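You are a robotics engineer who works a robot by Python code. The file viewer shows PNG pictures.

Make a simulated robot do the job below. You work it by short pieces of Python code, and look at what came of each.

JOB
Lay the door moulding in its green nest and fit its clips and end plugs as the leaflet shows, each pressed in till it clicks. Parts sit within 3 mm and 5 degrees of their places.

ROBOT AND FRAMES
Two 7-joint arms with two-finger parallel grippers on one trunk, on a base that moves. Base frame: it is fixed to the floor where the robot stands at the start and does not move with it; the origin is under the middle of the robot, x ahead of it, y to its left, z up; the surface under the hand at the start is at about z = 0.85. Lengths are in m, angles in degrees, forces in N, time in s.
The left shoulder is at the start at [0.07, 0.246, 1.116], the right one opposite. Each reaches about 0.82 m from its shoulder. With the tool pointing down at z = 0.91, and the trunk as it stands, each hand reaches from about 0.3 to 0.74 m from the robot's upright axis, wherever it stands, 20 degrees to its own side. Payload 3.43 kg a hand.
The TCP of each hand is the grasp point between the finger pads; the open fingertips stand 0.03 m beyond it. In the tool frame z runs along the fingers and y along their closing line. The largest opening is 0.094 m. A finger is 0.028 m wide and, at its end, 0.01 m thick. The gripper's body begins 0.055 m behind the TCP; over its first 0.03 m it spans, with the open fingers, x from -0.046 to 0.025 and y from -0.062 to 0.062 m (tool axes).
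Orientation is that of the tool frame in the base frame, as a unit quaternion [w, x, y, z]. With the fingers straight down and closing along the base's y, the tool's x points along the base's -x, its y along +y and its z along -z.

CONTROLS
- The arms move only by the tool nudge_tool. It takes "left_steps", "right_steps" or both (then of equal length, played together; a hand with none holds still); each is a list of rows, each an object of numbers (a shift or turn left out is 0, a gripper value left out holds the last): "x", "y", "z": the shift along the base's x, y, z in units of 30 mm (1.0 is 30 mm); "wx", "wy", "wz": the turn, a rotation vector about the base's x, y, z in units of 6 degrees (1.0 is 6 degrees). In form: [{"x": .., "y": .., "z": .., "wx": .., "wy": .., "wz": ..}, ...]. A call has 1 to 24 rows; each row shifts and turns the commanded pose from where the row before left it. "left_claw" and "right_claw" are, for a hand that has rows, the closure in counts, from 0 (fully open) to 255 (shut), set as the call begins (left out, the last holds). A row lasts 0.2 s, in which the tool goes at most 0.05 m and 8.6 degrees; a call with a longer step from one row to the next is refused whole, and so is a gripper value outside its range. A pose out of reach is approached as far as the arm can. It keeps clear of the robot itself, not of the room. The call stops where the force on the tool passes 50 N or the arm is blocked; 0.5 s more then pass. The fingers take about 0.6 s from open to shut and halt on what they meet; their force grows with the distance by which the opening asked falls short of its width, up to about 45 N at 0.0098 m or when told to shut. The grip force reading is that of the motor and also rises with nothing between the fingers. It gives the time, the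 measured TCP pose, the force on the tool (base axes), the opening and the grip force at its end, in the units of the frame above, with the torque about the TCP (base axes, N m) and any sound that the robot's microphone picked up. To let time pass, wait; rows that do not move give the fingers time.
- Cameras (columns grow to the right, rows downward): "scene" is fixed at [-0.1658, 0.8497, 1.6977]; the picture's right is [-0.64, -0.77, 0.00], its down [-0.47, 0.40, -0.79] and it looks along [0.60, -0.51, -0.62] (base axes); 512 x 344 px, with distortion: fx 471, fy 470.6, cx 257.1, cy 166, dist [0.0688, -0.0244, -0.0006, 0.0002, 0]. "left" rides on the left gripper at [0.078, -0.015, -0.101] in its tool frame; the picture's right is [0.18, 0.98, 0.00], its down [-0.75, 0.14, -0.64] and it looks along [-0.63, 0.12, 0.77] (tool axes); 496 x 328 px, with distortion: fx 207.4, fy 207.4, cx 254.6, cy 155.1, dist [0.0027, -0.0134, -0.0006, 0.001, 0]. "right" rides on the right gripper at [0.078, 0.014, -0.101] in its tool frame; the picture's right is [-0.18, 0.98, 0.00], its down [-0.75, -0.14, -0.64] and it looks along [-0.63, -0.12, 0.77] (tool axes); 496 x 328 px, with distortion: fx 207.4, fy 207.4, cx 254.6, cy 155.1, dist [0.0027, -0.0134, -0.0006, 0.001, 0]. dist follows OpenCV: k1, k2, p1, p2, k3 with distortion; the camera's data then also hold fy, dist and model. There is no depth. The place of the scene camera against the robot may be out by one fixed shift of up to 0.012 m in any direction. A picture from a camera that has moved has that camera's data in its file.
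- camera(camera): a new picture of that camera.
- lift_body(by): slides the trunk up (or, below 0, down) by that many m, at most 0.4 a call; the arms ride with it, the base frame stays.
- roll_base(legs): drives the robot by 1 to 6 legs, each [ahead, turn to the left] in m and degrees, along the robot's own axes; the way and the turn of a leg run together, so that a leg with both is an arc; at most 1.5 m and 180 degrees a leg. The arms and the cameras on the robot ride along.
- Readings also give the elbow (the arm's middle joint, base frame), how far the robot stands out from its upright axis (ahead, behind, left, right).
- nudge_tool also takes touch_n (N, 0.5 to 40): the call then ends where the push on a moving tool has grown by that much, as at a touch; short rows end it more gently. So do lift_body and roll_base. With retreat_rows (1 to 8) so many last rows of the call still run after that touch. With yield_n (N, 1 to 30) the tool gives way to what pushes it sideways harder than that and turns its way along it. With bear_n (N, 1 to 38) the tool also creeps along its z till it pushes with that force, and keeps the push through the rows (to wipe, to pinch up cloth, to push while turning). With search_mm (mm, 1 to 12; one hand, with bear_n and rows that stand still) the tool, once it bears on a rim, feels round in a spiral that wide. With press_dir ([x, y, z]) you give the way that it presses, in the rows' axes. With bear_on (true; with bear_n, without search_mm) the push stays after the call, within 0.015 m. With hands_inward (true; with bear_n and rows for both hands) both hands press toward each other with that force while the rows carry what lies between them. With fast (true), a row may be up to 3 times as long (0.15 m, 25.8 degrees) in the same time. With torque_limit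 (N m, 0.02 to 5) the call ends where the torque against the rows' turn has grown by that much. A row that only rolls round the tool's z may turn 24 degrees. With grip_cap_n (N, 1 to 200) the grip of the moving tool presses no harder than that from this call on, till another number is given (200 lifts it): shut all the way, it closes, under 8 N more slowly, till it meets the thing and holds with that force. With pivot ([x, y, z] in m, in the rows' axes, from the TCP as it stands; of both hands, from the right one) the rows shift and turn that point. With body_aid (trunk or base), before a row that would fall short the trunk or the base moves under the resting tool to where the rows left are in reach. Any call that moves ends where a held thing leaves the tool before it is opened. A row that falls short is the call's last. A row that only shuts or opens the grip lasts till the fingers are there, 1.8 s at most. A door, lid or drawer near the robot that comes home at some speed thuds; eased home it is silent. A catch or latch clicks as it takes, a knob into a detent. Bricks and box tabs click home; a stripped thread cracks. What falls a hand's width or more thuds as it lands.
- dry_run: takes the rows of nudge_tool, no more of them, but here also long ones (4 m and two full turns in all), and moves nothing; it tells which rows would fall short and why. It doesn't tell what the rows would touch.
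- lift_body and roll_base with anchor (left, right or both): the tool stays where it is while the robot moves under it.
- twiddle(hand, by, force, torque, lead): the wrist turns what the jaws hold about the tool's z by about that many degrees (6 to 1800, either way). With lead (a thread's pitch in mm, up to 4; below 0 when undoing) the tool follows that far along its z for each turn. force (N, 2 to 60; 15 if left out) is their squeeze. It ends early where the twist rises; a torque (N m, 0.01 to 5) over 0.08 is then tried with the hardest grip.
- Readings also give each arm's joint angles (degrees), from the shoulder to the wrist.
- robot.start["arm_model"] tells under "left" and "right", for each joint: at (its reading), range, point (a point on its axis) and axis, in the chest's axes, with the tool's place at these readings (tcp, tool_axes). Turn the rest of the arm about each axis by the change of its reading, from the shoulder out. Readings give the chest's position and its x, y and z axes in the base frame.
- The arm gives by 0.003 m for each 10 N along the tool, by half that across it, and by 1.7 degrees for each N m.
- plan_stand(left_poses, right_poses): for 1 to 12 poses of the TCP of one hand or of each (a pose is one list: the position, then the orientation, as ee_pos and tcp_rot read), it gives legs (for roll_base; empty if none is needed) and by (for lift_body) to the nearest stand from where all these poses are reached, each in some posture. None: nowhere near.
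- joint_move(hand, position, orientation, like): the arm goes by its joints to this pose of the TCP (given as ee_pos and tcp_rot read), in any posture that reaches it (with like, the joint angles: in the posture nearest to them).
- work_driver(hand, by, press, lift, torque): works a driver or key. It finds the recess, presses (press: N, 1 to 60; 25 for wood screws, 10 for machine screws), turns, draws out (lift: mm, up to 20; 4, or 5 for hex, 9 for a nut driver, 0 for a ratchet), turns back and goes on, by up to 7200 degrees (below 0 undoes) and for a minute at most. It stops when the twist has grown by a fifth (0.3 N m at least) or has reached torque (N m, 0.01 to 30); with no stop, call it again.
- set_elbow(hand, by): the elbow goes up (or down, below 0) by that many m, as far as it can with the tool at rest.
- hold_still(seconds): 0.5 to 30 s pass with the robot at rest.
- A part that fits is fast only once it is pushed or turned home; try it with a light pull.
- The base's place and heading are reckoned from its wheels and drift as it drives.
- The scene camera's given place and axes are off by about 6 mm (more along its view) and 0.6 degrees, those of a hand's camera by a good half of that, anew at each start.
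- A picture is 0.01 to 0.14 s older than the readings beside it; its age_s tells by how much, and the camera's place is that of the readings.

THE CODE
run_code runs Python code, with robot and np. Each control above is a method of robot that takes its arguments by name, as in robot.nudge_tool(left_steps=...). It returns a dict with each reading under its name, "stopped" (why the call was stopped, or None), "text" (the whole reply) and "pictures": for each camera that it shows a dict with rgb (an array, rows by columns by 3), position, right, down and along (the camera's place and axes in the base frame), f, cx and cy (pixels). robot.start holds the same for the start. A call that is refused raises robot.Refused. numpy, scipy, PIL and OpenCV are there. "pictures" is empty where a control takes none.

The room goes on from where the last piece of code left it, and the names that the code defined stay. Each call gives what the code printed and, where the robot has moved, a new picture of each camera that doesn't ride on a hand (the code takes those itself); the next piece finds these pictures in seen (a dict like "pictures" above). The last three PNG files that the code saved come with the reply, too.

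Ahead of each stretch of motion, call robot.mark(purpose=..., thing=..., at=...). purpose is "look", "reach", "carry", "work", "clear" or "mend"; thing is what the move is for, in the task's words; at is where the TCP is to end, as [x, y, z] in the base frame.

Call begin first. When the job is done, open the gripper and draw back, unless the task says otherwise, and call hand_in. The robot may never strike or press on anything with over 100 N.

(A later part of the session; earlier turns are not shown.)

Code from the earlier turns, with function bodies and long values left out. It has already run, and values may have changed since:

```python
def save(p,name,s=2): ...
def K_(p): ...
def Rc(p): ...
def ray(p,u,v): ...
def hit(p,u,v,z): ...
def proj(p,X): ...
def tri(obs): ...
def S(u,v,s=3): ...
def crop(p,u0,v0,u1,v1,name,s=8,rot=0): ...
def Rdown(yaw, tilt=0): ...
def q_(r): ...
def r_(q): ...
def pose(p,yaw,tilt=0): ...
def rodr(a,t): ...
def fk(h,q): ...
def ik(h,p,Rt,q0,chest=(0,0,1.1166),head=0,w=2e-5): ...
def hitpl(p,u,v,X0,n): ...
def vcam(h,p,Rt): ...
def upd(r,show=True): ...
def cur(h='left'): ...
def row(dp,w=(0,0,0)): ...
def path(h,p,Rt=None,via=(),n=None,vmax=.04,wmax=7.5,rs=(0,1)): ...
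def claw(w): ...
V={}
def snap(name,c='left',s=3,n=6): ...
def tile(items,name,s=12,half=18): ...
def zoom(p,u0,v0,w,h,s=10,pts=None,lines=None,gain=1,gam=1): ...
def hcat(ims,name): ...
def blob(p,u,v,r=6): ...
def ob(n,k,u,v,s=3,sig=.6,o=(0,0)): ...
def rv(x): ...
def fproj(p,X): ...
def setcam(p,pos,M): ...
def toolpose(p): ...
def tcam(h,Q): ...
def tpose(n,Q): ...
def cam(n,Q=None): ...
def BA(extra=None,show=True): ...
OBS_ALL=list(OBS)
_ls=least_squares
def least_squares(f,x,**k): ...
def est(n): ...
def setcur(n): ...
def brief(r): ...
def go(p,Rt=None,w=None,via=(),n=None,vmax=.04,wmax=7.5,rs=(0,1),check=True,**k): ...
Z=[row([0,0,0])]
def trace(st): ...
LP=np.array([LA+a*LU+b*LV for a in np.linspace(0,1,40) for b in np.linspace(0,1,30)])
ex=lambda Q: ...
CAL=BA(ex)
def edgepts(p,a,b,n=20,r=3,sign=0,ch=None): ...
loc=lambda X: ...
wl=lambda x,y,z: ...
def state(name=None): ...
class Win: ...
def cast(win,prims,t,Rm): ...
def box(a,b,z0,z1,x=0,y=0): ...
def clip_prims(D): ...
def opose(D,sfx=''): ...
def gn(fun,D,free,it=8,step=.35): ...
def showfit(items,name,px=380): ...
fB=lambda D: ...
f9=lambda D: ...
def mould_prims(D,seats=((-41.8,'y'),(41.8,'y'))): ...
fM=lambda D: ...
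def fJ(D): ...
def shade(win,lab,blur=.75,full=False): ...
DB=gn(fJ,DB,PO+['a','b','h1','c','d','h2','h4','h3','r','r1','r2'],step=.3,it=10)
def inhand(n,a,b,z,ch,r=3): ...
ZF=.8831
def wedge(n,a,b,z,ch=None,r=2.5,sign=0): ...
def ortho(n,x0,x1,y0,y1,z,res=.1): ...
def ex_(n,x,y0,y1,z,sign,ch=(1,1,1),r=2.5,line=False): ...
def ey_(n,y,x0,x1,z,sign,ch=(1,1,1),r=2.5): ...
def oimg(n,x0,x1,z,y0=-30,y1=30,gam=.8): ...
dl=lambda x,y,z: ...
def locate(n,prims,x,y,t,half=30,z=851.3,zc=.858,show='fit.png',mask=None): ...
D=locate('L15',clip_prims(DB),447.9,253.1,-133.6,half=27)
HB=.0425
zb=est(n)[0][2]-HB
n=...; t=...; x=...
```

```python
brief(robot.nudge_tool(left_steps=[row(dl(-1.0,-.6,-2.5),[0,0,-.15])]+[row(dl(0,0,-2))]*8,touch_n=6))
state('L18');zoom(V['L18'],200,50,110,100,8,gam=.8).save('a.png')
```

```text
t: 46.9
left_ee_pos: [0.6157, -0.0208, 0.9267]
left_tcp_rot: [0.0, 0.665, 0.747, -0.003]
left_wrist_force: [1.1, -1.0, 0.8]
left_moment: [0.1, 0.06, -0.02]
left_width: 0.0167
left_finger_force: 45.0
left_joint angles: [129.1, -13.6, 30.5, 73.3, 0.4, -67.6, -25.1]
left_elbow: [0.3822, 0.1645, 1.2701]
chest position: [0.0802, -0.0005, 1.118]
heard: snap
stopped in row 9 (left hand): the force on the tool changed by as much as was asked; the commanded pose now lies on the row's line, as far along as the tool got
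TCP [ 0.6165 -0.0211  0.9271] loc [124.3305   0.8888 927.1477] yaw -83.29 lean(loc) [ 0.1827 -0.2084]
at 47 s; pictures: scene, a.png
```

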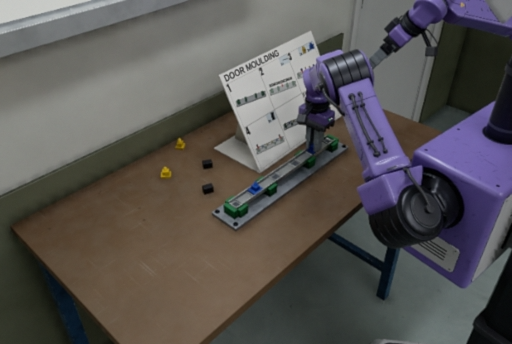

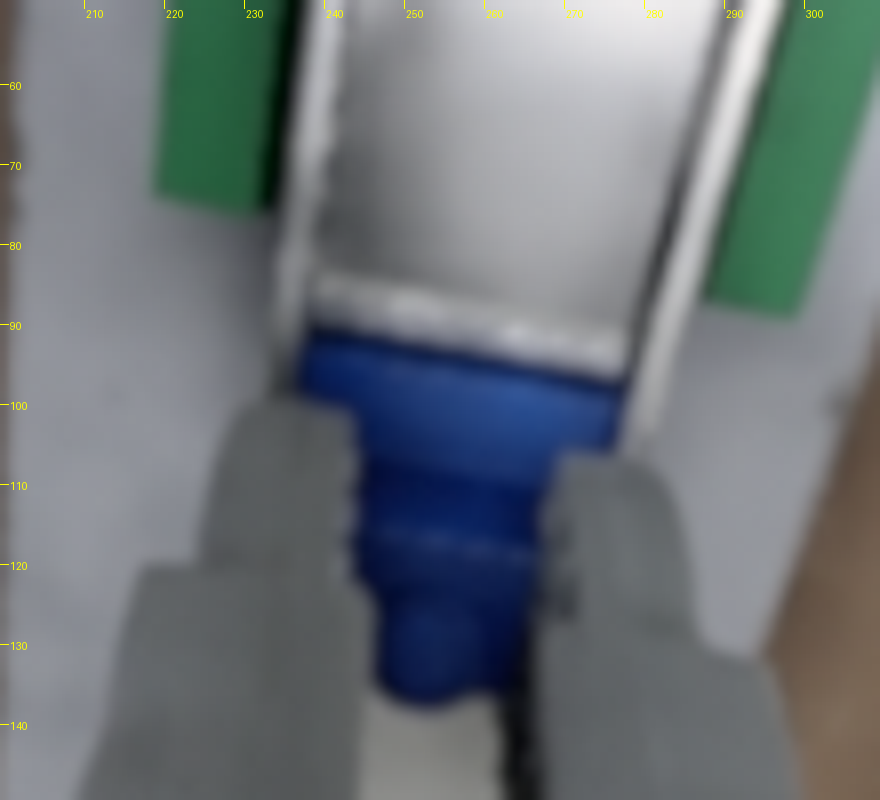

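```python
def presspull(thing,n0,n1):
    t=est(n0)[0];robot.mark(purpose='work',thing=thing,at=[float(a) for a in t])
    r=upd(robot.nudge_tool(left_steps=[row(dl(0,0,-2.2))]*2+Z),False);print('press',r['left_wrist_force'],[l for l in r['text'].split('\n') if 'heard' in l],r['stopped']);state()
    r=upd(robot.nudge_tool(left_steps=[row(dl(0,0,3.3))]*2+Z*2),False);print('pull',r['left_mean force'],[l for l in r['text'].split('\n') if 'heard' in l],r['stopped']);state(n1)
    d=dict(V[n1]);d['f32']=np.clip(128+3*(V[n1]['f32']/V[n1]['f32'].mean()*V[n0]['f32'].mean()-V[n0]['f32']),0,255)
    hcat([zoom(p,195,0,135,140,4,gam=.8) for p in(V[n0],V[n1],d)],'a.png')
presspull('blue clip','L18','L19')
```

```text
press [0.7, -0.3, 9.7] [] None
TCP [ 0.6164 -0.0211  0.9271] loc [124.3164   0.8236 927.1008] yaw -83.29 lean(loc) [ 0.1803 -0.1711]
pull [-0.59, -0.03, -0.5] [] None
TCP [ 0.6151 -0.0207  0.9281] loc [123.6938  -0.3885 928.0742] yaw -83.28 lean(loc) [ 0.1486 -0.2092]
at 48 s; pictures: scene, a.png
```

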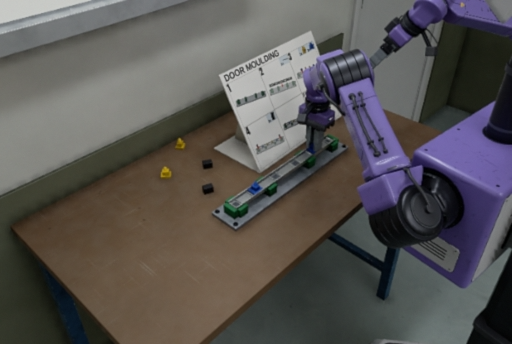

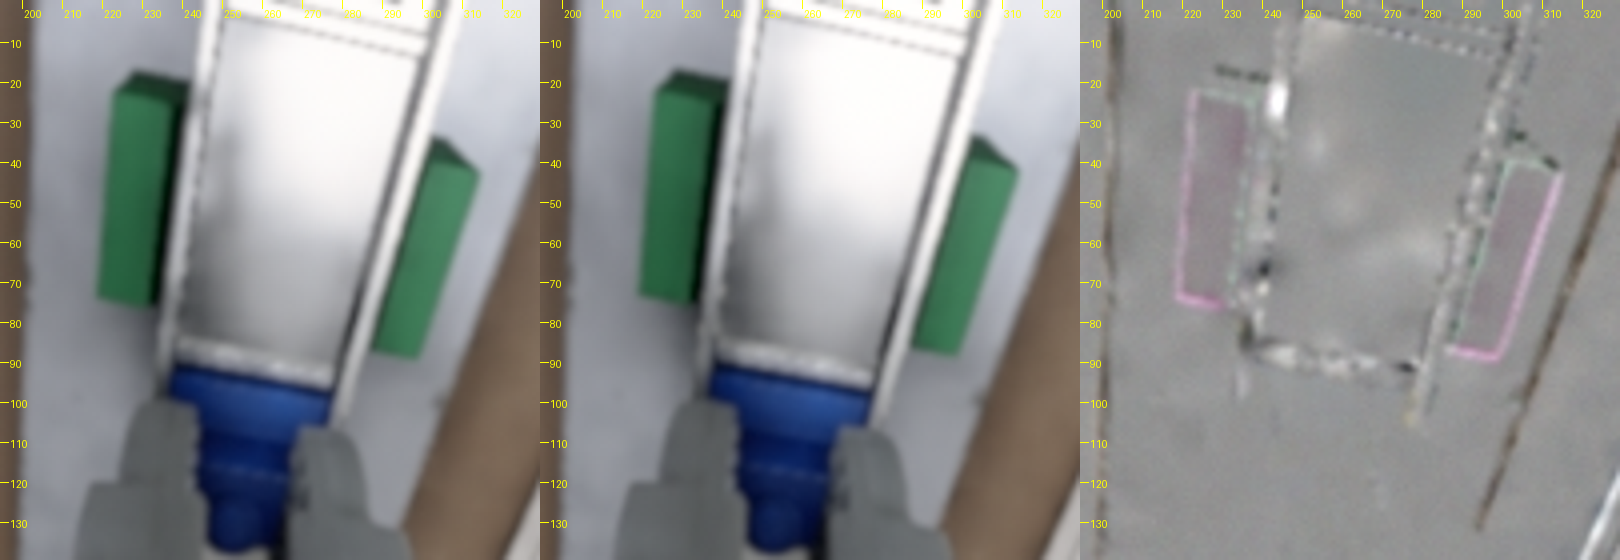

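```python
so=[(CAL[k]*1e-3,(u,v)) for n,k,u,v,s in OBS_ALL if n=='S1' and k in CAL]
def scam(x,n='S1'):
    p=V[n];c=setcam(p,p['position']+x[:3]*1e-3,rv(x[3:6])@Rc(p));return c
s=_ls(lambda x:np.r_[np.concatenate([fproj(scam(x),X)[0]-uv for X,uv in so])/.4,x[:3]/15,x[3:6]/1.],np.zeros(6));XS=s.x;print(XS,s.fun*.4)
CAL['scene']=XS
cs=cam('S15')
for uv in[(497,523),(540,438)]: print(hit(cs,*S(*uv),.858))
def plug_prims(D): return [box(D['a'],D['b'],0,D['h'])]
DP=dict(a=17,b=28,h=20,z=851.3,x1=700,y1=304,t1=-12,x2=790,y2=243,t2=-20)
print(hit(cam('L2'),*S(215,413),.861))
X=hit(cam('L2'),*S(215,413),.861)*1e3;DP.update(x2=X[0],y2=X[1])
WP=[(Win(cam(n),[DP['x'+s]*1e-3,DP['y'+s]*1e-3,.861],h,3),s) for n,s,h in[('L2','1',24),('L11','1',34),('L2','2',20),('L11','2',27)]]
fP=lambda D:np.concatenate([shade(w,cast(w,plug_prims(D),*opose(D,s))) for w,s in WP])
DP=gn(fP,DP,['x1','y1','t1','x2','y2','t2'],step=.8);DP=gn(fP,DP,['x1','y1','t1','x2','y2','t2','a','b','h','z'],step=.3)
showfit([(w,plug_prims(DP),opose(DP,s)) for w,s in WP],'a.png')
DY=dict(DB);DY.update(a=24,c=13,z=851.3);Y1=hit(cs,*S(497,523),.858)*1e3;Y2=hit(cs,*S(540,438),.858)*1e3
DY.update(x1=Y1[0],y1=Y1[1],x2=Y2[0],y2=Y2[1],**{a+str(i):0 for a in('ox','oy') for i in range(4)})
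WY=[(Win(cam(n),[DY['x'+s]*1e-3,DY['y'+s]*1e-3,.862],h,6),s) for n,s,h in[('L1','1',10),('S15','1',11),('S15','2',10),('R5','1',10)]]
def fY(D):
    r=[]
    for i,(w,s) in enumerate(WY):
        j=[0,1,1,3][i];t,Rm=opose(D,s);r.append(shade(w,cast(w,clip_prims(D),t+[D['ox%d'%j],D['oy%d'%j],0],Rm)))
    return np.concatenate(r)
out=[]
for t1,t2 in[(-30,-35),(60,55),(-30,55),(60,-35)]:
    D=gn(fY,{**DY,'t1':t1,'t2':t2},['x1','y1','t1','x2','y2','t2','ox1','oy1','ox3','oy3'],step=1,it=10);out.append(gn(fY,D,['x1','y1','t1','x2','y2','t2','ox1','oy1','ox3','oy3','c'],step=.6))
DY=min(out,key=lambda D:(fY(D)**2).sum())
showfit([(w,clip_prims(DY),(opose(DY,s)[0]+[DY['ox%d'%j],DY['oy%d'%j],0],opose(DY,s)[1])) for (w,s),j in zip(WY,[0,1,1,3])],'b.png')
```

```text
[ 15.5731 -12.7646  -3.4591  -0.382   -0.6717  -0.1324] [ 0.0369  0.5116  0.1314 -0.056  -0.0314  0.2456 -0.1496 -0.1849  0.0482 -0.1094  0.0181 -0.1012  0.0156  0.052   0.6242 -0.5353 -0.453  -0.2569
 -0.3764  0.2289  0.1359  0.1955  0.4153 -0.3404 -0.0922 -0.1528 -0.2687 -0.0529]
[0.8337 0.3563 0.858 ]
[0.9282 0.2476 0.858 ]
[0.7933 0.2394 0.861 ]
{'x1': 700.5, 'y1': 303.06, 't1': -14.13, 'x2': 793.71, 'y2': 239.2, 't2': -21.86} rms 5.81
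{'x1': 701.07, 'y1': 302.93, 't1': -14.76, 'x2': 794.95, 'y2': 238.62, 't2': -22.77, 'a': 16.22, 'b': 27.55, 'h': 19.07, 'z': 850.28} rms 5.03
{'x1': 837.14, 'y1': 353.87, 't1': -35.23, 'x2': 932.13, 'y2': 244.21, 't2': -50.17, 'ox1': -0.97, 'oy1': 0.67, 'ox3': -1.71, 'oy3': 0.83} rms 4.69
{'x1': 837.96, 'y1': 353.64, 't1': -33.85, 'x2': 933.52, 'y2': 243.93, 't2': -46.51, 'ox1': -1.14, 'oy1': 0.34, 'ox3': -2.62, 'oy3': 0.63, 'c': 17.0} rms 3.51
{'x1': 837.47, 'y1': 353.7, 't1': 55.89, 'x2': 933.26, 'y2': 243.38, 't2': 40.64, 'ox1': 0.35, 'oy1': 0.21, 'ox3': -2.98, 'oy3': -1.0} rms 5.03
{'x1': 837.41, 'y1': 353.57, 't1': 56.01, 'x2': 933.9, 'y2': 243.25, 't2': 42.05, 'ox1': 0.15, 'oy1': 0.43, 'ox3': -2.09, 'oy3': 0.18, 'c': 16.22} rms 4.79
{'x1': 836.92, 'y1': 353.77, 't1': -36.41, 'x2': 934.54, 'y2': 242.68, 't2': 40.22, 'ox1': -1.0, 'oy1': 0.79, 'ox3': -1.66, 'oy3': 0.53} rms 4.57
{'x1': 837.92, 'y1': 353.64, 't1': -33.71, 'x2': 935.06, 'y2': 243.37, 't2': 42.01, 'ox1': -1.08, 'oy1': 0.31, 'ox3': -2.59, 'oy3': 0.69, 'c': 16.9} rms 3.43
{'x1': 837.68, 'y1': 353.79, 't1': 56.05, 'x2': 930.82, 'y2': 244.66, 't2': -51.83, 'ox1': 0.24, 'oy1': 0.09, 'ox3': -3.24, 'oy3': -1.32} rms 5.15
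{'x1': 837.42, 'y1': 353.66, 't1': 55.21, 'x2': 931.6, 'y2': 244.23, 't2': -47.7, 'ox1': 0.44, 'oy1': 0.26, 'ox3': -2.55, 'oy3': -0.69, 'c': 16.08} rms 4.87
at 48 s; pictures: a.png, b.png
```

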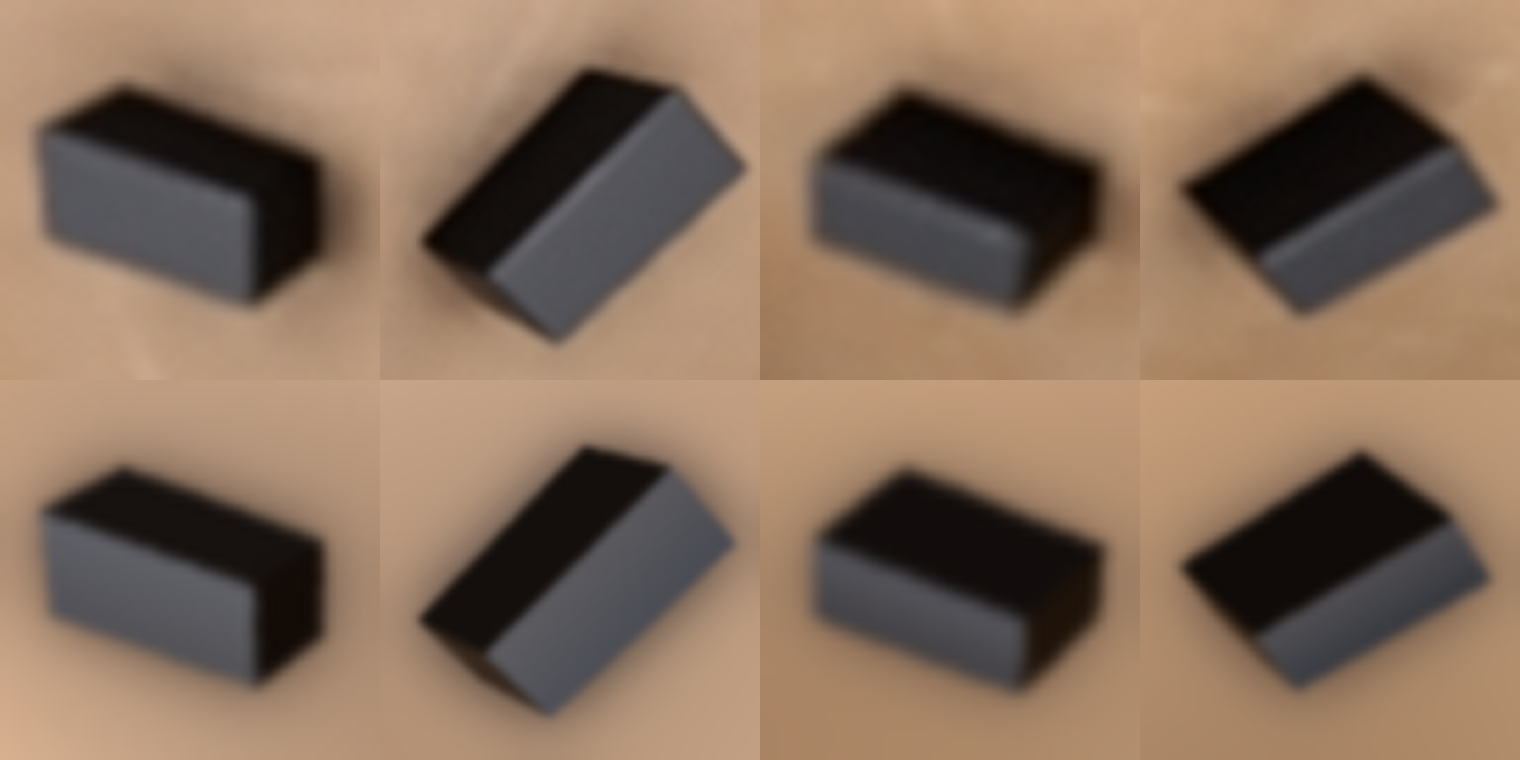

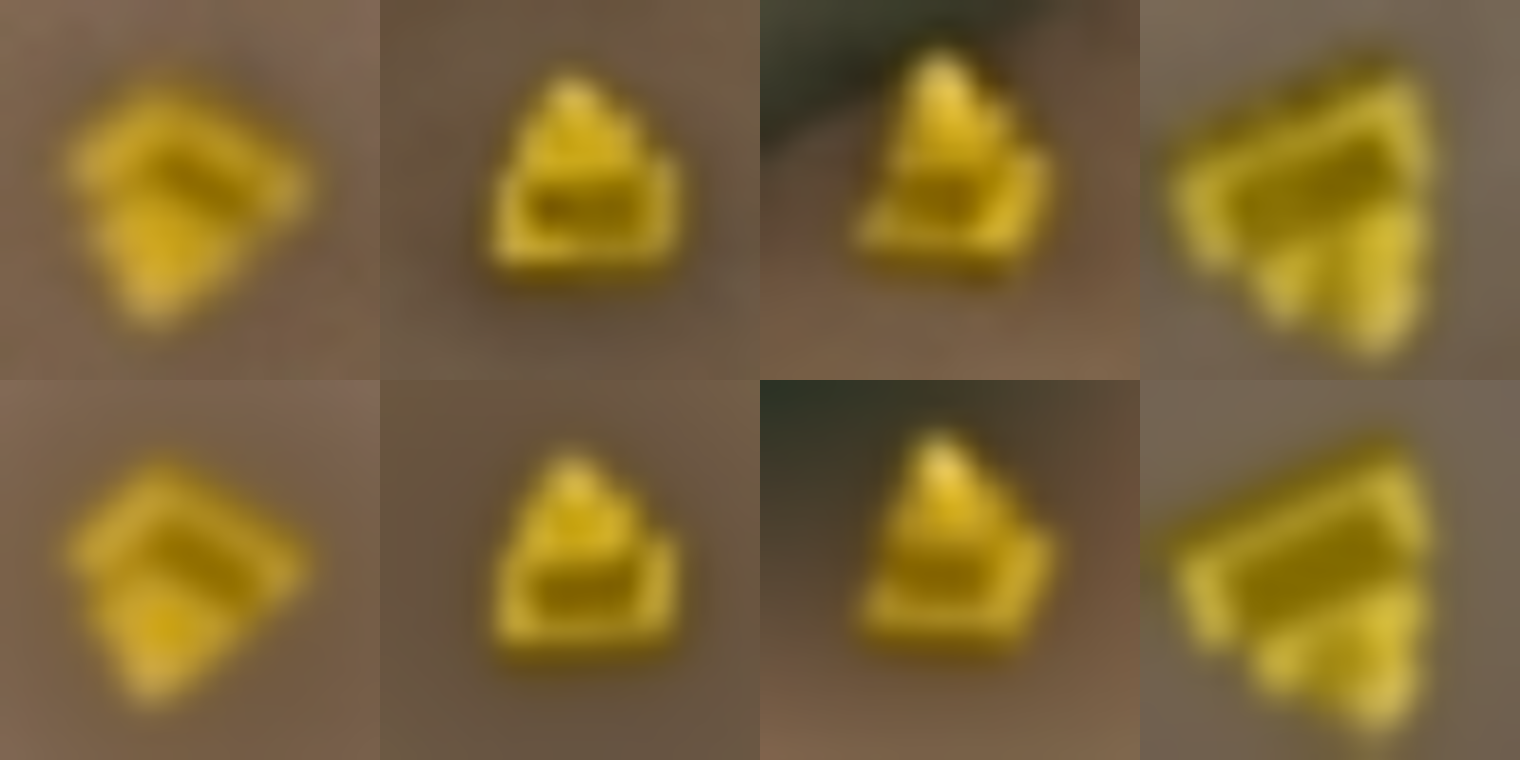

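```python
print('wall foot',[hit(cam('L0'),*S(*uv),0) for uv in[(1060,334),(1240,343)]],[hit(cam('L1'),*S(*uv),0) for uv in[(1080,301),(1270,311)]])
print('back edge',[hit(cs,*S(*uv),.851) for uv in[(35,682),(380,497),(560,405)]])
print('front edge',[hit(cam('L11'),*S(*uv),.851) for uv in[(20,5),(285,600)]],[hit(cam('L17'),*S(*uv,2),.851) for uv in[(5,35),(180,410)]])
print('column/base',[hit(cs,492,305,z) for z in(.7,.8,.85)],[hit(cs,398,340,z) for z in(.15,.25,.35)])
def segd(a,b,Pn):
    ab=b-a;t=np.clip((Pn-a)@ab/(ab@ab),0,1);return np.linalg.norm(Pn-a-t[:,None]*ab,axis=1).min()
qn=np.array([140,5,-15,90,20,-60,-50.])
for bx,by,hd in[(.27,0,0),(.29,0,0),(.27,.08,0),(.29,.08,0),(.25,.1,-10),(.26,0,-8)]:
    print('stand',bx,by,hd)
    for nm,p,yaw in[('Y2',[.935,.243,.893],-138),('Y2up',[.935,.243,.96],-138),('Y1',[.838,.354,.893],-34),('s2',wl(-42,0,.926),-83),('s3',wl(42,0,.926),-83),('s0',wl(-195,0,.926),-83),('s5',wl(195,0,.926),-83)]:
        ch=np.array([bx,by,1.117]);q,e=ik('left',p,Rdown(yaw),qn,ch,hd);pts=[rv([0,0,hd])@a+ch for a in fk('left',q)[2]]
        print('  ',nm,np.round(q),round(e,4),'clear',round(min(segd(pts[3],pts[5],LP),segd(pts[5],np.array(p),LP)),3))
```

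```text
wall foot [array([0.8648, 1.2448, 0.    ]), array([0.8072, 1.6708, 0.    ])] [array([0.8617, 1.2489, 0.    ]), array([0.8028, 1.6842, 0.    ])]
back edge [array([0.9031, 0.7555, 0.851 ]), array([0.9518, 0.4179, 0.851 ]), array([0.9764, 0.1923, 0.851 ])]
front edge [array([0.3764, 0.2352, 0.851 ]), array([ 0.4065, -0.0147,  0.851 ])] [array([ 0.4046, -0.0248,  0.851 ]), array([ 0.4314, -0.2741,  0.851 ])]
column/base [array([ 0.0419, -0.0799,  0.7   ]), array([0.0226, 0.0123, 0.8   ]), array([0.0129, 0.0585, 0.85  ])] [array([ 0.2837, -0.1866,  0.15  ]), array([ 0.2556, -0.1203,  0.25  ]), array([ 0.2275, -0.054 ,  0.35  ])]
stand 0.27 0 0
   Y2 [ 112.    3.    6.   47.   14.  -77. -113.] 0.0 clear 0.082
   Y2up [ 118.    3.    7.   47.   17.  -85. -110.] 0.0 clear 0.102
   Y1 [130.   4. -14.  82.  26. -57. -38.] 0.0 clear 0.173
   s2 [169.  -5.  21. 139.  10. -34. -54.] 0.0 clear 0.098
   s3 [166. -13.  33. 129.  16. -38. -44.] 0.0 clear 0.1
   s0 [ 170.   -6.  -13.  144.   25.  -34. -100.] 0.0067 clear 0.189
   s5 [153. -23.  46. 102.   6. -51. -15.] 0.0 clear 0.105
stand 0.29 0 0
   Y2 [ 117.    4.    8.   57.    9.  -71. -113.] 0.0 clear 0.086
   Y2up [ 124.    5.    8.   58.   12.  -79. -111.] 0.0 clear 0.109
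   Y1 [133.   3. -14.  88.  25. -54. -40.] 0.0 clear 0.173
   s2 [170.  -0.  24. 143.  -0. -32. -44.] 0.0 clear 0.098
   s3 [169. -12.  35. 133.  16. -36. -42.] 0.0 clear 0.1
   s0 [170.  -5. -14. 144.  22. -37. -98.] 0.0209 clear 0.189
   s5 [155. -23.  48. 105.   7. -49. -14.] 0.0 clear 0.105
stand 0.27 0.08 0
   Y2 [ 110.   -6.    7.   44.   17.  -79. -106.] 0.0 clear 0.095
   Y2up [ 116.   -5.    8.   44.   20.  -87. -103.] 0.0 clear 0.11
   Y1 [132.  -5.  -9.  85.  28. -56. -31.] 0.0 clear 0.181
   s2 [168. -13.  34. 131.  16. -37. -44.] 0.0 clear 0.098
   s3 [165. -21.  41. 118.  20. -43. -34.] 0.0 clear 0.1
   s0 [170.  10.   9. 144. -12. -36. -48.] 0.0091 clear 0.189
   s5 [133. -23.  58.  84. -17. -67.  12.] 0.0 clear 0.105
stand 0.29 0.08 0
   Y2 [ 116.   -4.   10.   55.   12.  -72. -106.] 0.0 clear 0.098
   Y2up [ 122.   -4.   11.   55.   15.  -81. -104.] 0.0 clear 0.116
   Y1 [135.  -5.  -9.  91.  28. -52. -33.] 0.0 clear 0.18
   s2 [170. -12.  36. 135.  16. -36. -42.] 0.0 clear 0.098
   s3 [167. -21.  44. 121.  20. -42. -32.] 0.0 clear 0.1
   s0 [170.   8.   9. 144.  -7. -38. -50.] 0.0235 clear 0.189
   s5 [134. -23.  59.  87. -17. -65.  14.] 0.0 clear 0.105
stand 0.25 0.1 -10
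   Y2 [ 116.    5.    6.   55.   12.  -72. -106.] 0.0 clear 0.099
   Y2up [ 123.    5.    6.   55.   15.  -80. -103.] 0.0 clear 0.117
   Y1 [135.   1. -16.  92.  28. -52. -33.] 0.0 clear 0.181
   s2 [169. -11.  27. 134.  18. -36. -43.] 0.0 clear 0.098
   s3 [164. -19.  34. 120.  22. -42. -33.] 0.0 clear 0.1
   s0 [170. -23.  -5. 144.  51. -46. -96.] 0.0242 clear 0.189
   s5 [140. -23.  45.  86.  -2. -60.   3.] 0.0 clear 0.105
stand 0.26 0 -8
   Y2 [ 119.   13.    4.   59.    8.  -70. -114.] 0.0 clear 0.085
   Y2up [ 125.   13.    4.   59.   11.  -78. -111.] 0.0 clear 0.108
   Y1 [134.  10. -21.  88.  25. -54. -41.] 0.0 clear 0.171
   s2 [170.   5.  14. 144.  -7. -33. -40.] 0.0024 clear 0.098
   s3 [168. -10.  26. 135.  17. -36. -45.] 0.0 clear 0.1
   s0 [170.  -1. -24. 144.  19. -37. -98.] 0.0212 clear 0.189
   s5 [158. -23.  38. 108.  17. -48. -23.] 0.0 clear 0.105
at 48 s; pictures: none, as the robot has not moved
```

```python
obsl=[]
for n,a,b in[('L0',(425,240.5),(490,241.5)),('L1',(415,228),(490,228.5)),('L2',(3,245),(65,250)),('L2',(425,258),(490,257)),('L3',(3,302),(28,304.5)),('L3',(450,314),(490,310.5)),('R2',(90,147.5),(135,144)),('R2',(196,137),(217,134)),('R2',(452,110),(490,106)),('S15',(3,197),(100,150)),('S15',(110,146),(190,108))]:
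    E=edgepts(V[n],a,b,n=8,r=4);obsl+=[(n,uv) for uv in E]
def linefit(obsl,x0):
    R_=[(cam(n)['position'],ray(cam(n),*uv)) for n,uv in obsl]
    def f(x):
        A=np.array([x[0],.243,x[1]]);d=np.array([-np.sin(x[2]),np.cos(x[2]),0]);o=[]
        for c,r in R_: nn=np.cross(A-c,d);o.append(207*r@nn/np.linalg.norm(nn))
        return np.array(o)
    s=_ls(f,x0,loss='soft_l1');print(s.x,np.degrees(s.x[2]),np.round(s.fun.reshape(-1,8).mean(1),2));return s.x
WL=linefit(obsl,[1,.9,.12])
nW=np.array([np.cos(WL[2]),np.sin(WL[2]),0]);W0=np.array([WL[0],.243,0])
print([hitpl(cs,*S(*uv),W0,nW) for uv in[(0,172),(540,2),(0,105),(0,68)]],[hitpl(cam('R2'),*S(*uv),W0,nW) for uv in[(1340,712),(1488,690),(1488,770)]])
def tl(n,ns,bx):
    t,Rm=est(n);out=[]
    for (x0,x1,y0,y1,z0,z1) in bx:
        C=np.array([[x,y,z] for x in(x0,x1) for y in(y0,y1) for z in(z0,z1)]);uv=fproj(cam(ns),t+C@Rm.T)
        out+=[(uv[i],uv[j]) for i in range(8) for j in range(i) if bin(i^j).count('1')==1]
    return out
bx=[(-.025,.025,-.055,.055,-.11,-.055)]
hcat([zoom(V['S15'],240,120,85,125,6,lines=tl('L15','S15',bx),gam=.7),zoom(V['S9'],205,120,85,125,6,lines=tl('L9','S9',bx),gam=.7),zoom(V['S2'],100,80,85,125,6,lines=tl('L2','S2',bx),gam=.7)],'a.png')
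```

```text
[0.9905 0.9358 0.1165] 6.6769659851941965 [ 0.06  0.16 -0.82  0.13 -0.77  0.32  0.39  0.21 -0.37 -0.2  -0.12]
[array([0.9439, 0.6414, 1.257 ]), array([1.0014, 0.1503, 1.2638]), array([0.9457, 0.6261, 1.302 ]), array([0.9466, 0.6178, 1.3261])] [array([0.985 , 0.2903, 1.2834]), array([0.9689, 0.428 , 1.2828]), array([0.9717, 0.4039, 1.3455])]
at 48 s; pictures: a.png
```

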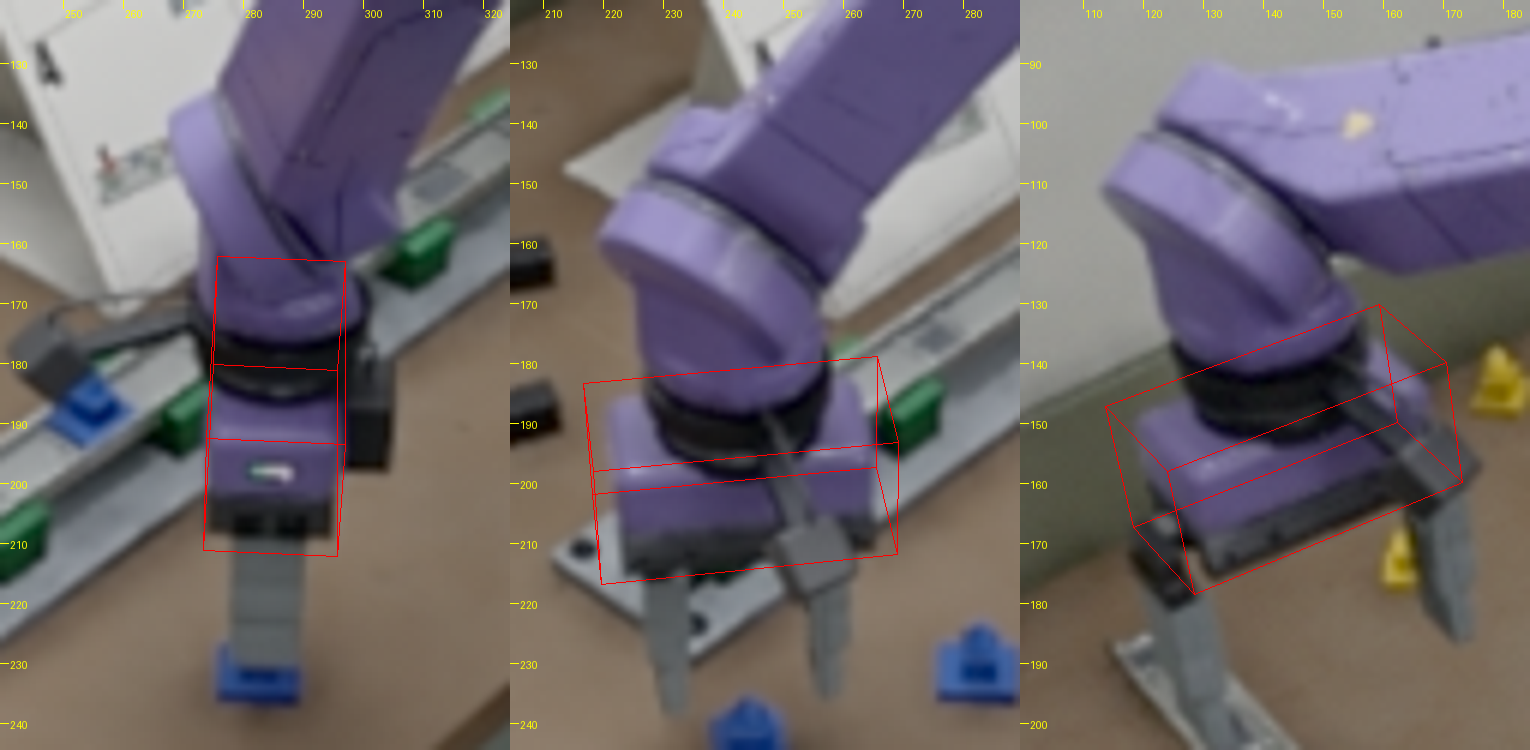

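```python
def release(thing,dz=-2.5,w=.04):
    r=upd(robot.nudge_tool(left_steps=[row(dl(0,0,dz))]),False)
    robot.mark(purpose='clear',thing=thing,at=[float(a) for a in r['left_ee_pos']])
    r=upd(robot.nudge_tool(left_steps=Z,left_claw=claw(w)),False);print(r['left_width'],[l for l in r['text'].split('\n') if 'heard' in l],r['stopped'])
    return state()
t,_=release('blue clip')
robot.mark(purpose='reach',thing='yellow clip',at=[0.838,0.354,0.893])
go([.688,.354,1.0],Rdown(-34),via=[[t[0],t[1],1.01],[.60,.2,1.02]],vmax=.04,rs=(.3,1))
state('L20');snap('S20','scene',0);crop(V['S20'],200,110,360,260,'a.png',7)
upd(robot.roll_base(legs=[[0.15,0]]))
state('L21');save(V['L21'],'L21.png',3)
```

```text
0.04 [] None
TCP [ 0.6161 -0.0204  0.9243] loc [123.5969   0.5808 924.2889] yaw -83.19 lean(loc) [0.1913 0.0637]
t: 53.0
left_ee_pos: [0.6868, 0.3542, 1.0017]
left_tcp_rot: [0.001, 0.295, 0.955, -0.003]
left_wrist_force: [0.1, -0.3, 0.3]
left_moment: [-0.04, 0.0, -0.01]
left_width: 0.04
left_finger_force: 0.0
left_joint angles: [134.6, 16.9, 3.7, 67.1, 7.6, -80.0, -15.2]
left_elbow: [0.3682, 0.3275, 1.2881]
chest position: [0.0809, -0.0005, 1.118]
TCP [0.6881 0.3543 1.0011] loc [-240.2152  115.8317 1001.0729] yaw -34.29 lean(loc) [ 0.3943 -0.0256]
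t: 55.1
left_ee_pos: [0.839, 0.3545, 1.0007]
left_tcp_rot: [0.002, 0.295, 0.955, -0.002]
left_wrist_force: [-0.5, -0.6, 0.5]
left_moment: [0.04, -0.01, -0.02]
left_width: 0.04
left_finger_force: 0.1
left_joint angles: [134.7, 16.8, 3.7, 67.2, 7.5, -79.9, -15.2]
left_elbow: [0.5185, 0.3284, 1.2929]
right_ee_pos: [0.7311, -0.2304, 1.1408]
right_tcp_rot: [0.289, -0.117, 0.949, 0.036]
right_wrist_force: [0.6, -0.4, -0.1]
right_moment: [-0.02, -0.03, 0.0]
right_width: 0.0939
right_finger_force: 0.1
right_joint angles: [130.2, 66.2, 77.7, 118.3, 67.2, 92.4, -168.2]
right_elbow: [0.4192, -0.4969, 1.2062]
trunk travel left (down, up): [-0.697, 0.143]
robot x, y, heading: [0.2341, 0.0016, 0.2]
stands out: [0.659, 0.272, 0.411, 0.57]
chest position: [0.2317, 0.0001, 1.1171]
chest axes: [[1.0, 0.0005, 0.0008], [-0.0005, 1.0, 0.0001], [-0.0008, -0.0001, 1.0]]
TCP [0.8397 0.3549 1.0009] loc [-223.0636  266.4068 1000.8673] yaw -34.29 lean(loc) [0.3101 0.0978]
at 55 s; pictures: scene, a.png, L21.png
```

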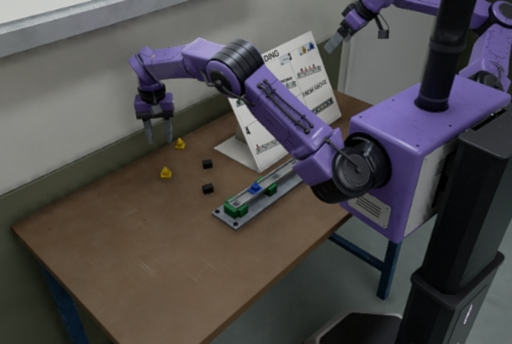

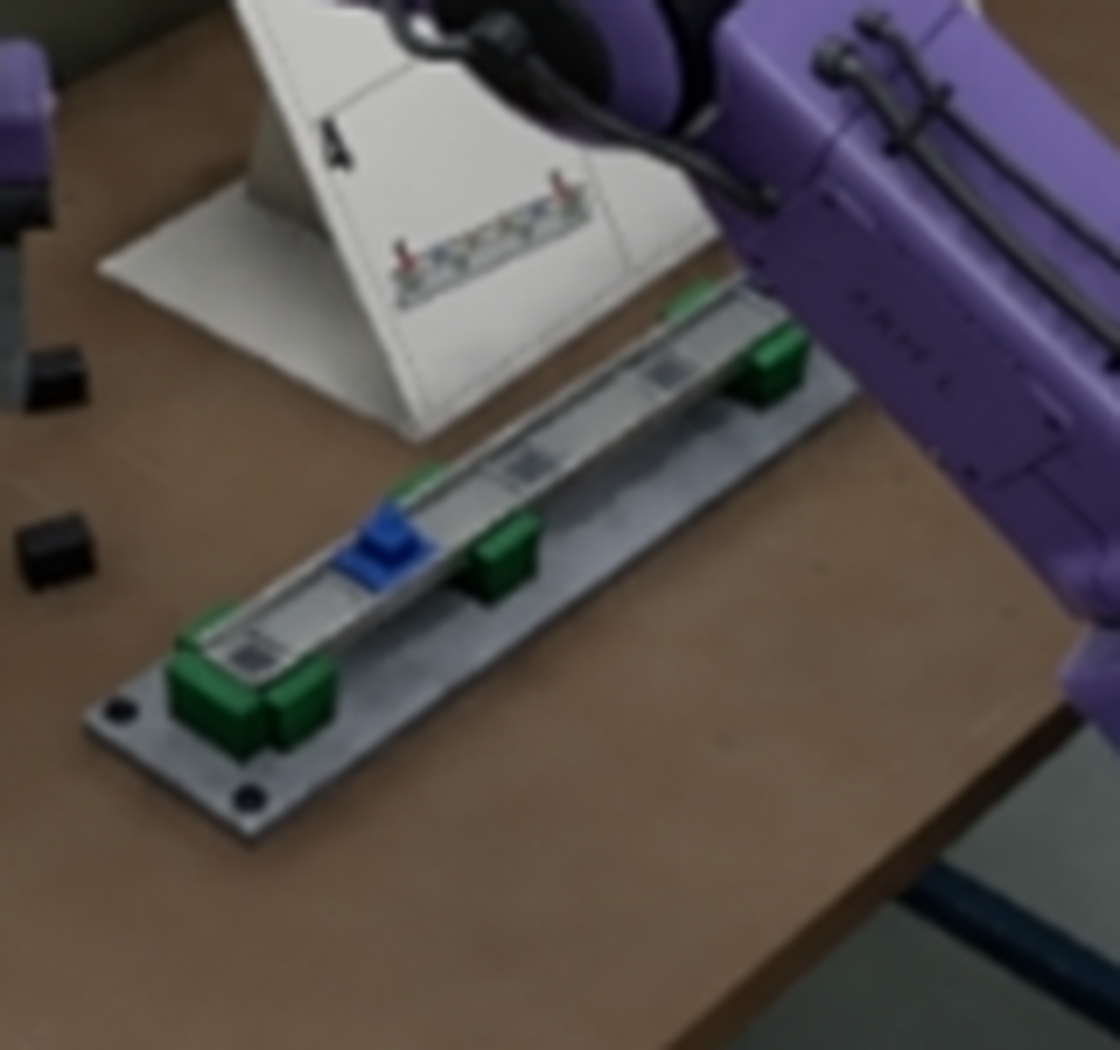

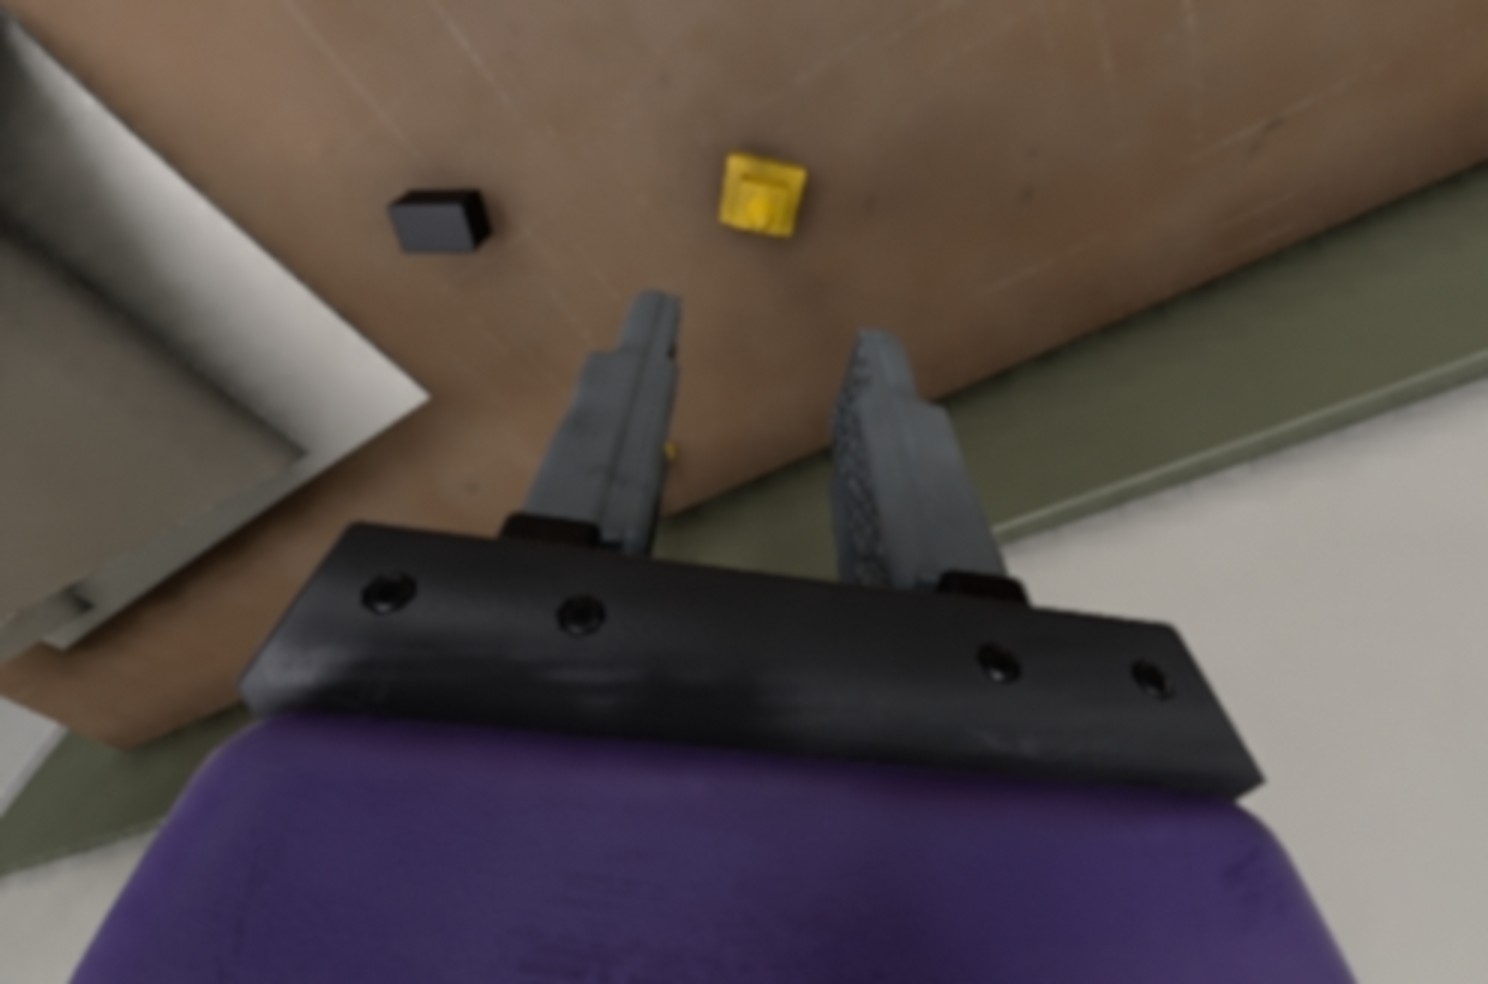

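```python
DP.update(a=16.5,b=28,h=19.5)
for n in('L20','L21'):
    print(n);locate(n,plug_prims(DP),794,239,-22,half=22,zc=.861,show=None)
print(hit(cam('L21'),*S(431,397),.853),CAL['lfb'])
DY.update(a=24,b=28,c=16,d=18)
D=locate('L21',clip_prims(DY),838,353.6,-33.7,half=20)
save(V['L20'],'L20.png',3)
for uv in[(1020,527),(1470,358),(1010,543),(1470,385)]: X=hit(cam('L21'),*S(*uv),.9358);print(X,(X-W0)@nW)
for uv in[(950,395),(1470,165)]: X=hit(cam('L21'),*S(*uv),.851);print(X,(X-W0)@nW)
snap('R21','right')
```

```text
L20
{'x': 791.74, 'y': 240.0, 't': -1.19} rms 9.98
{'x': 791.78, 'y': 239.96, 't': -0.24} rms 9.97
L21
{'x': 793.06, 'y': 240.79, 't': -22.24} rms 4.22
{'x': 793.06, 'y': 240.79, 't': -22.24} rms 4.22
[0.8575 0.1713 0.853 ] [859.8892 170.66   853.1192]
{'x': 835.66, 'y': 354.98, 't': -35.13} rms 5.12
{'x': 835.66, 'y': 354.98, 't': -35.13} rms 5.12
[0.964  0.4077 0.9358] -0.007172257753589298
[0.9439 0.5481 0.9358] -0.010826139302324574
[0.9716 0.4027 0.9358] -0.00022505207843377624
[0.9558 0.5508 0.9358] 0.0012850791811736698
[0.9572 0.4012 0.851 ] -0.014666673749814483
[0.9318 0.6081 0.851 ] -0.01584020786157051
at 55 s; pictures: fit.png, L20.png, R21.png
```

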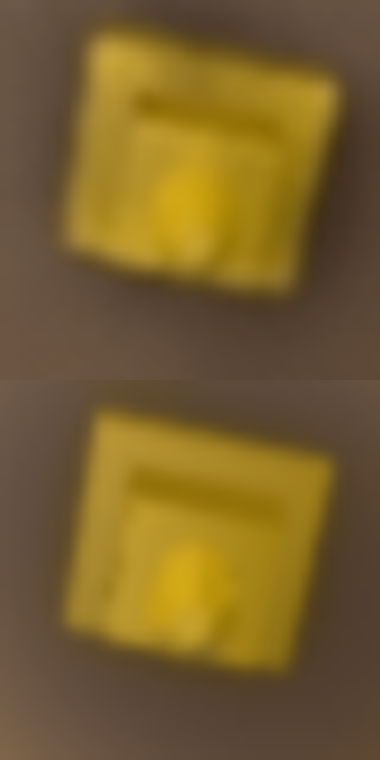

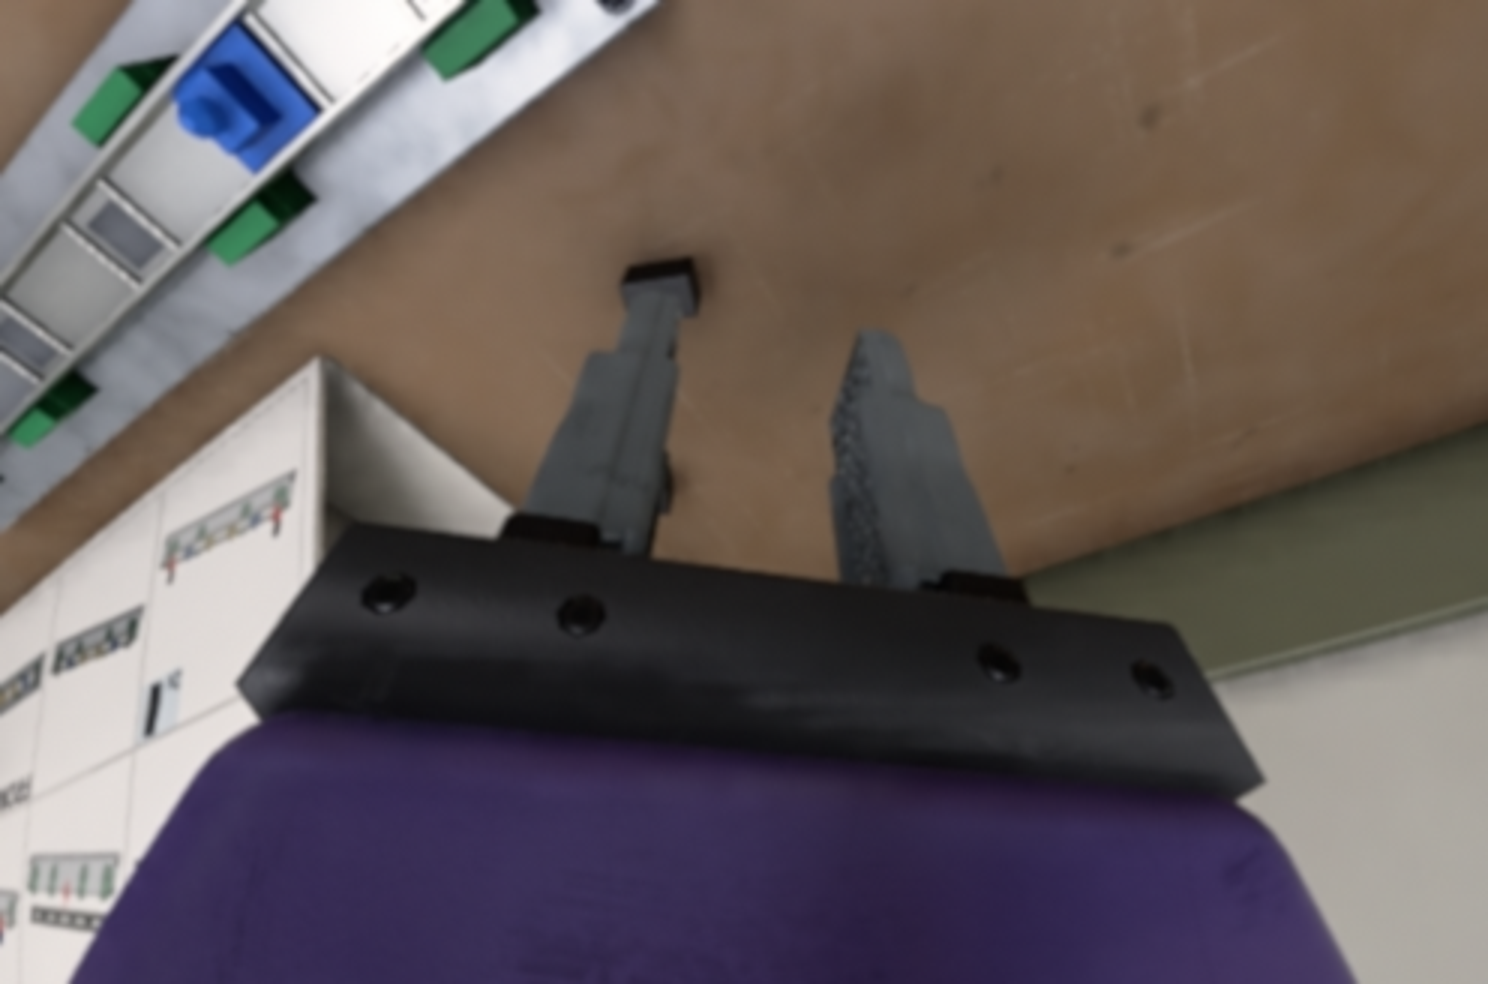

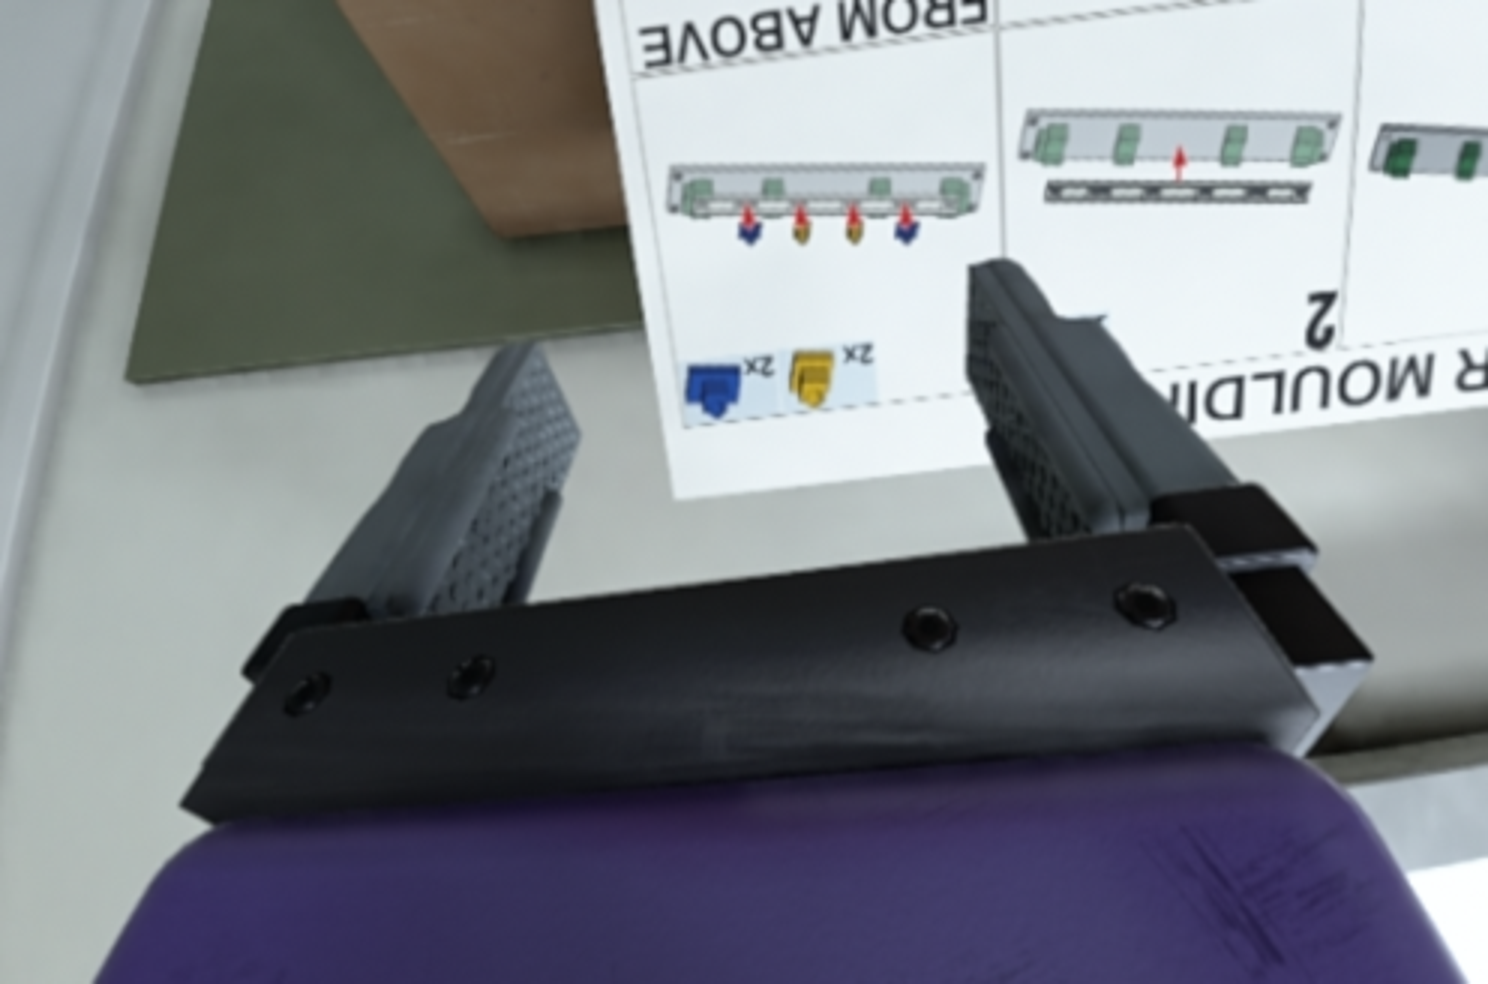

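```python
setcur('L21')
go([D['x']*1e-3,D['y']*1e-3,.918],Rdown(D['t']),vmax=.025)
state('L22')
w=Win(cam('L22'),[D['x']*1e-3,D['y']*1e-3,.858],25,4);f=lambda E:shade(w,cast(w,clip_prims(E),*opose(E)))
E=gn(f,{**DY,**D},['x','y','t','a','b'],step=.4);showfit([(w,clip_prims(E),opose(E))],'fit.png')
```

```text
t: 56.6
left_ee_pos: [0.8357, 0.3552, 0.9185]
left_tcp_rot: [0.001, 0.302, 0.953, -0.005]
left_wrist_force: [-0.3, 0.4, 0.2]
left_moment: [0.02, 0.02, 0.0]
left_width: 0.04
left_finger_force: 0.0
left_joint angles: [127.6, 17.4, 3.5, 70.2, 3.2, -67.7, -20.1]
left_elbow: [0.5378, 0.3287, 1.2646]
chest position: [0.2319, -0.0006, 1.1164]
TCP [0.8363 0.3553 0.9178] loc [-223.9333  263.0724  917.8194] yaw -35.2 lean(loc) [ 0.4503 -0.1568]
{'x': 835.26, 'y': 355.14, 't': -34.71, 'a': 25.85, 'b': 28.82} rms 4.6
at 57 s; pictures: scene, fit.png
```

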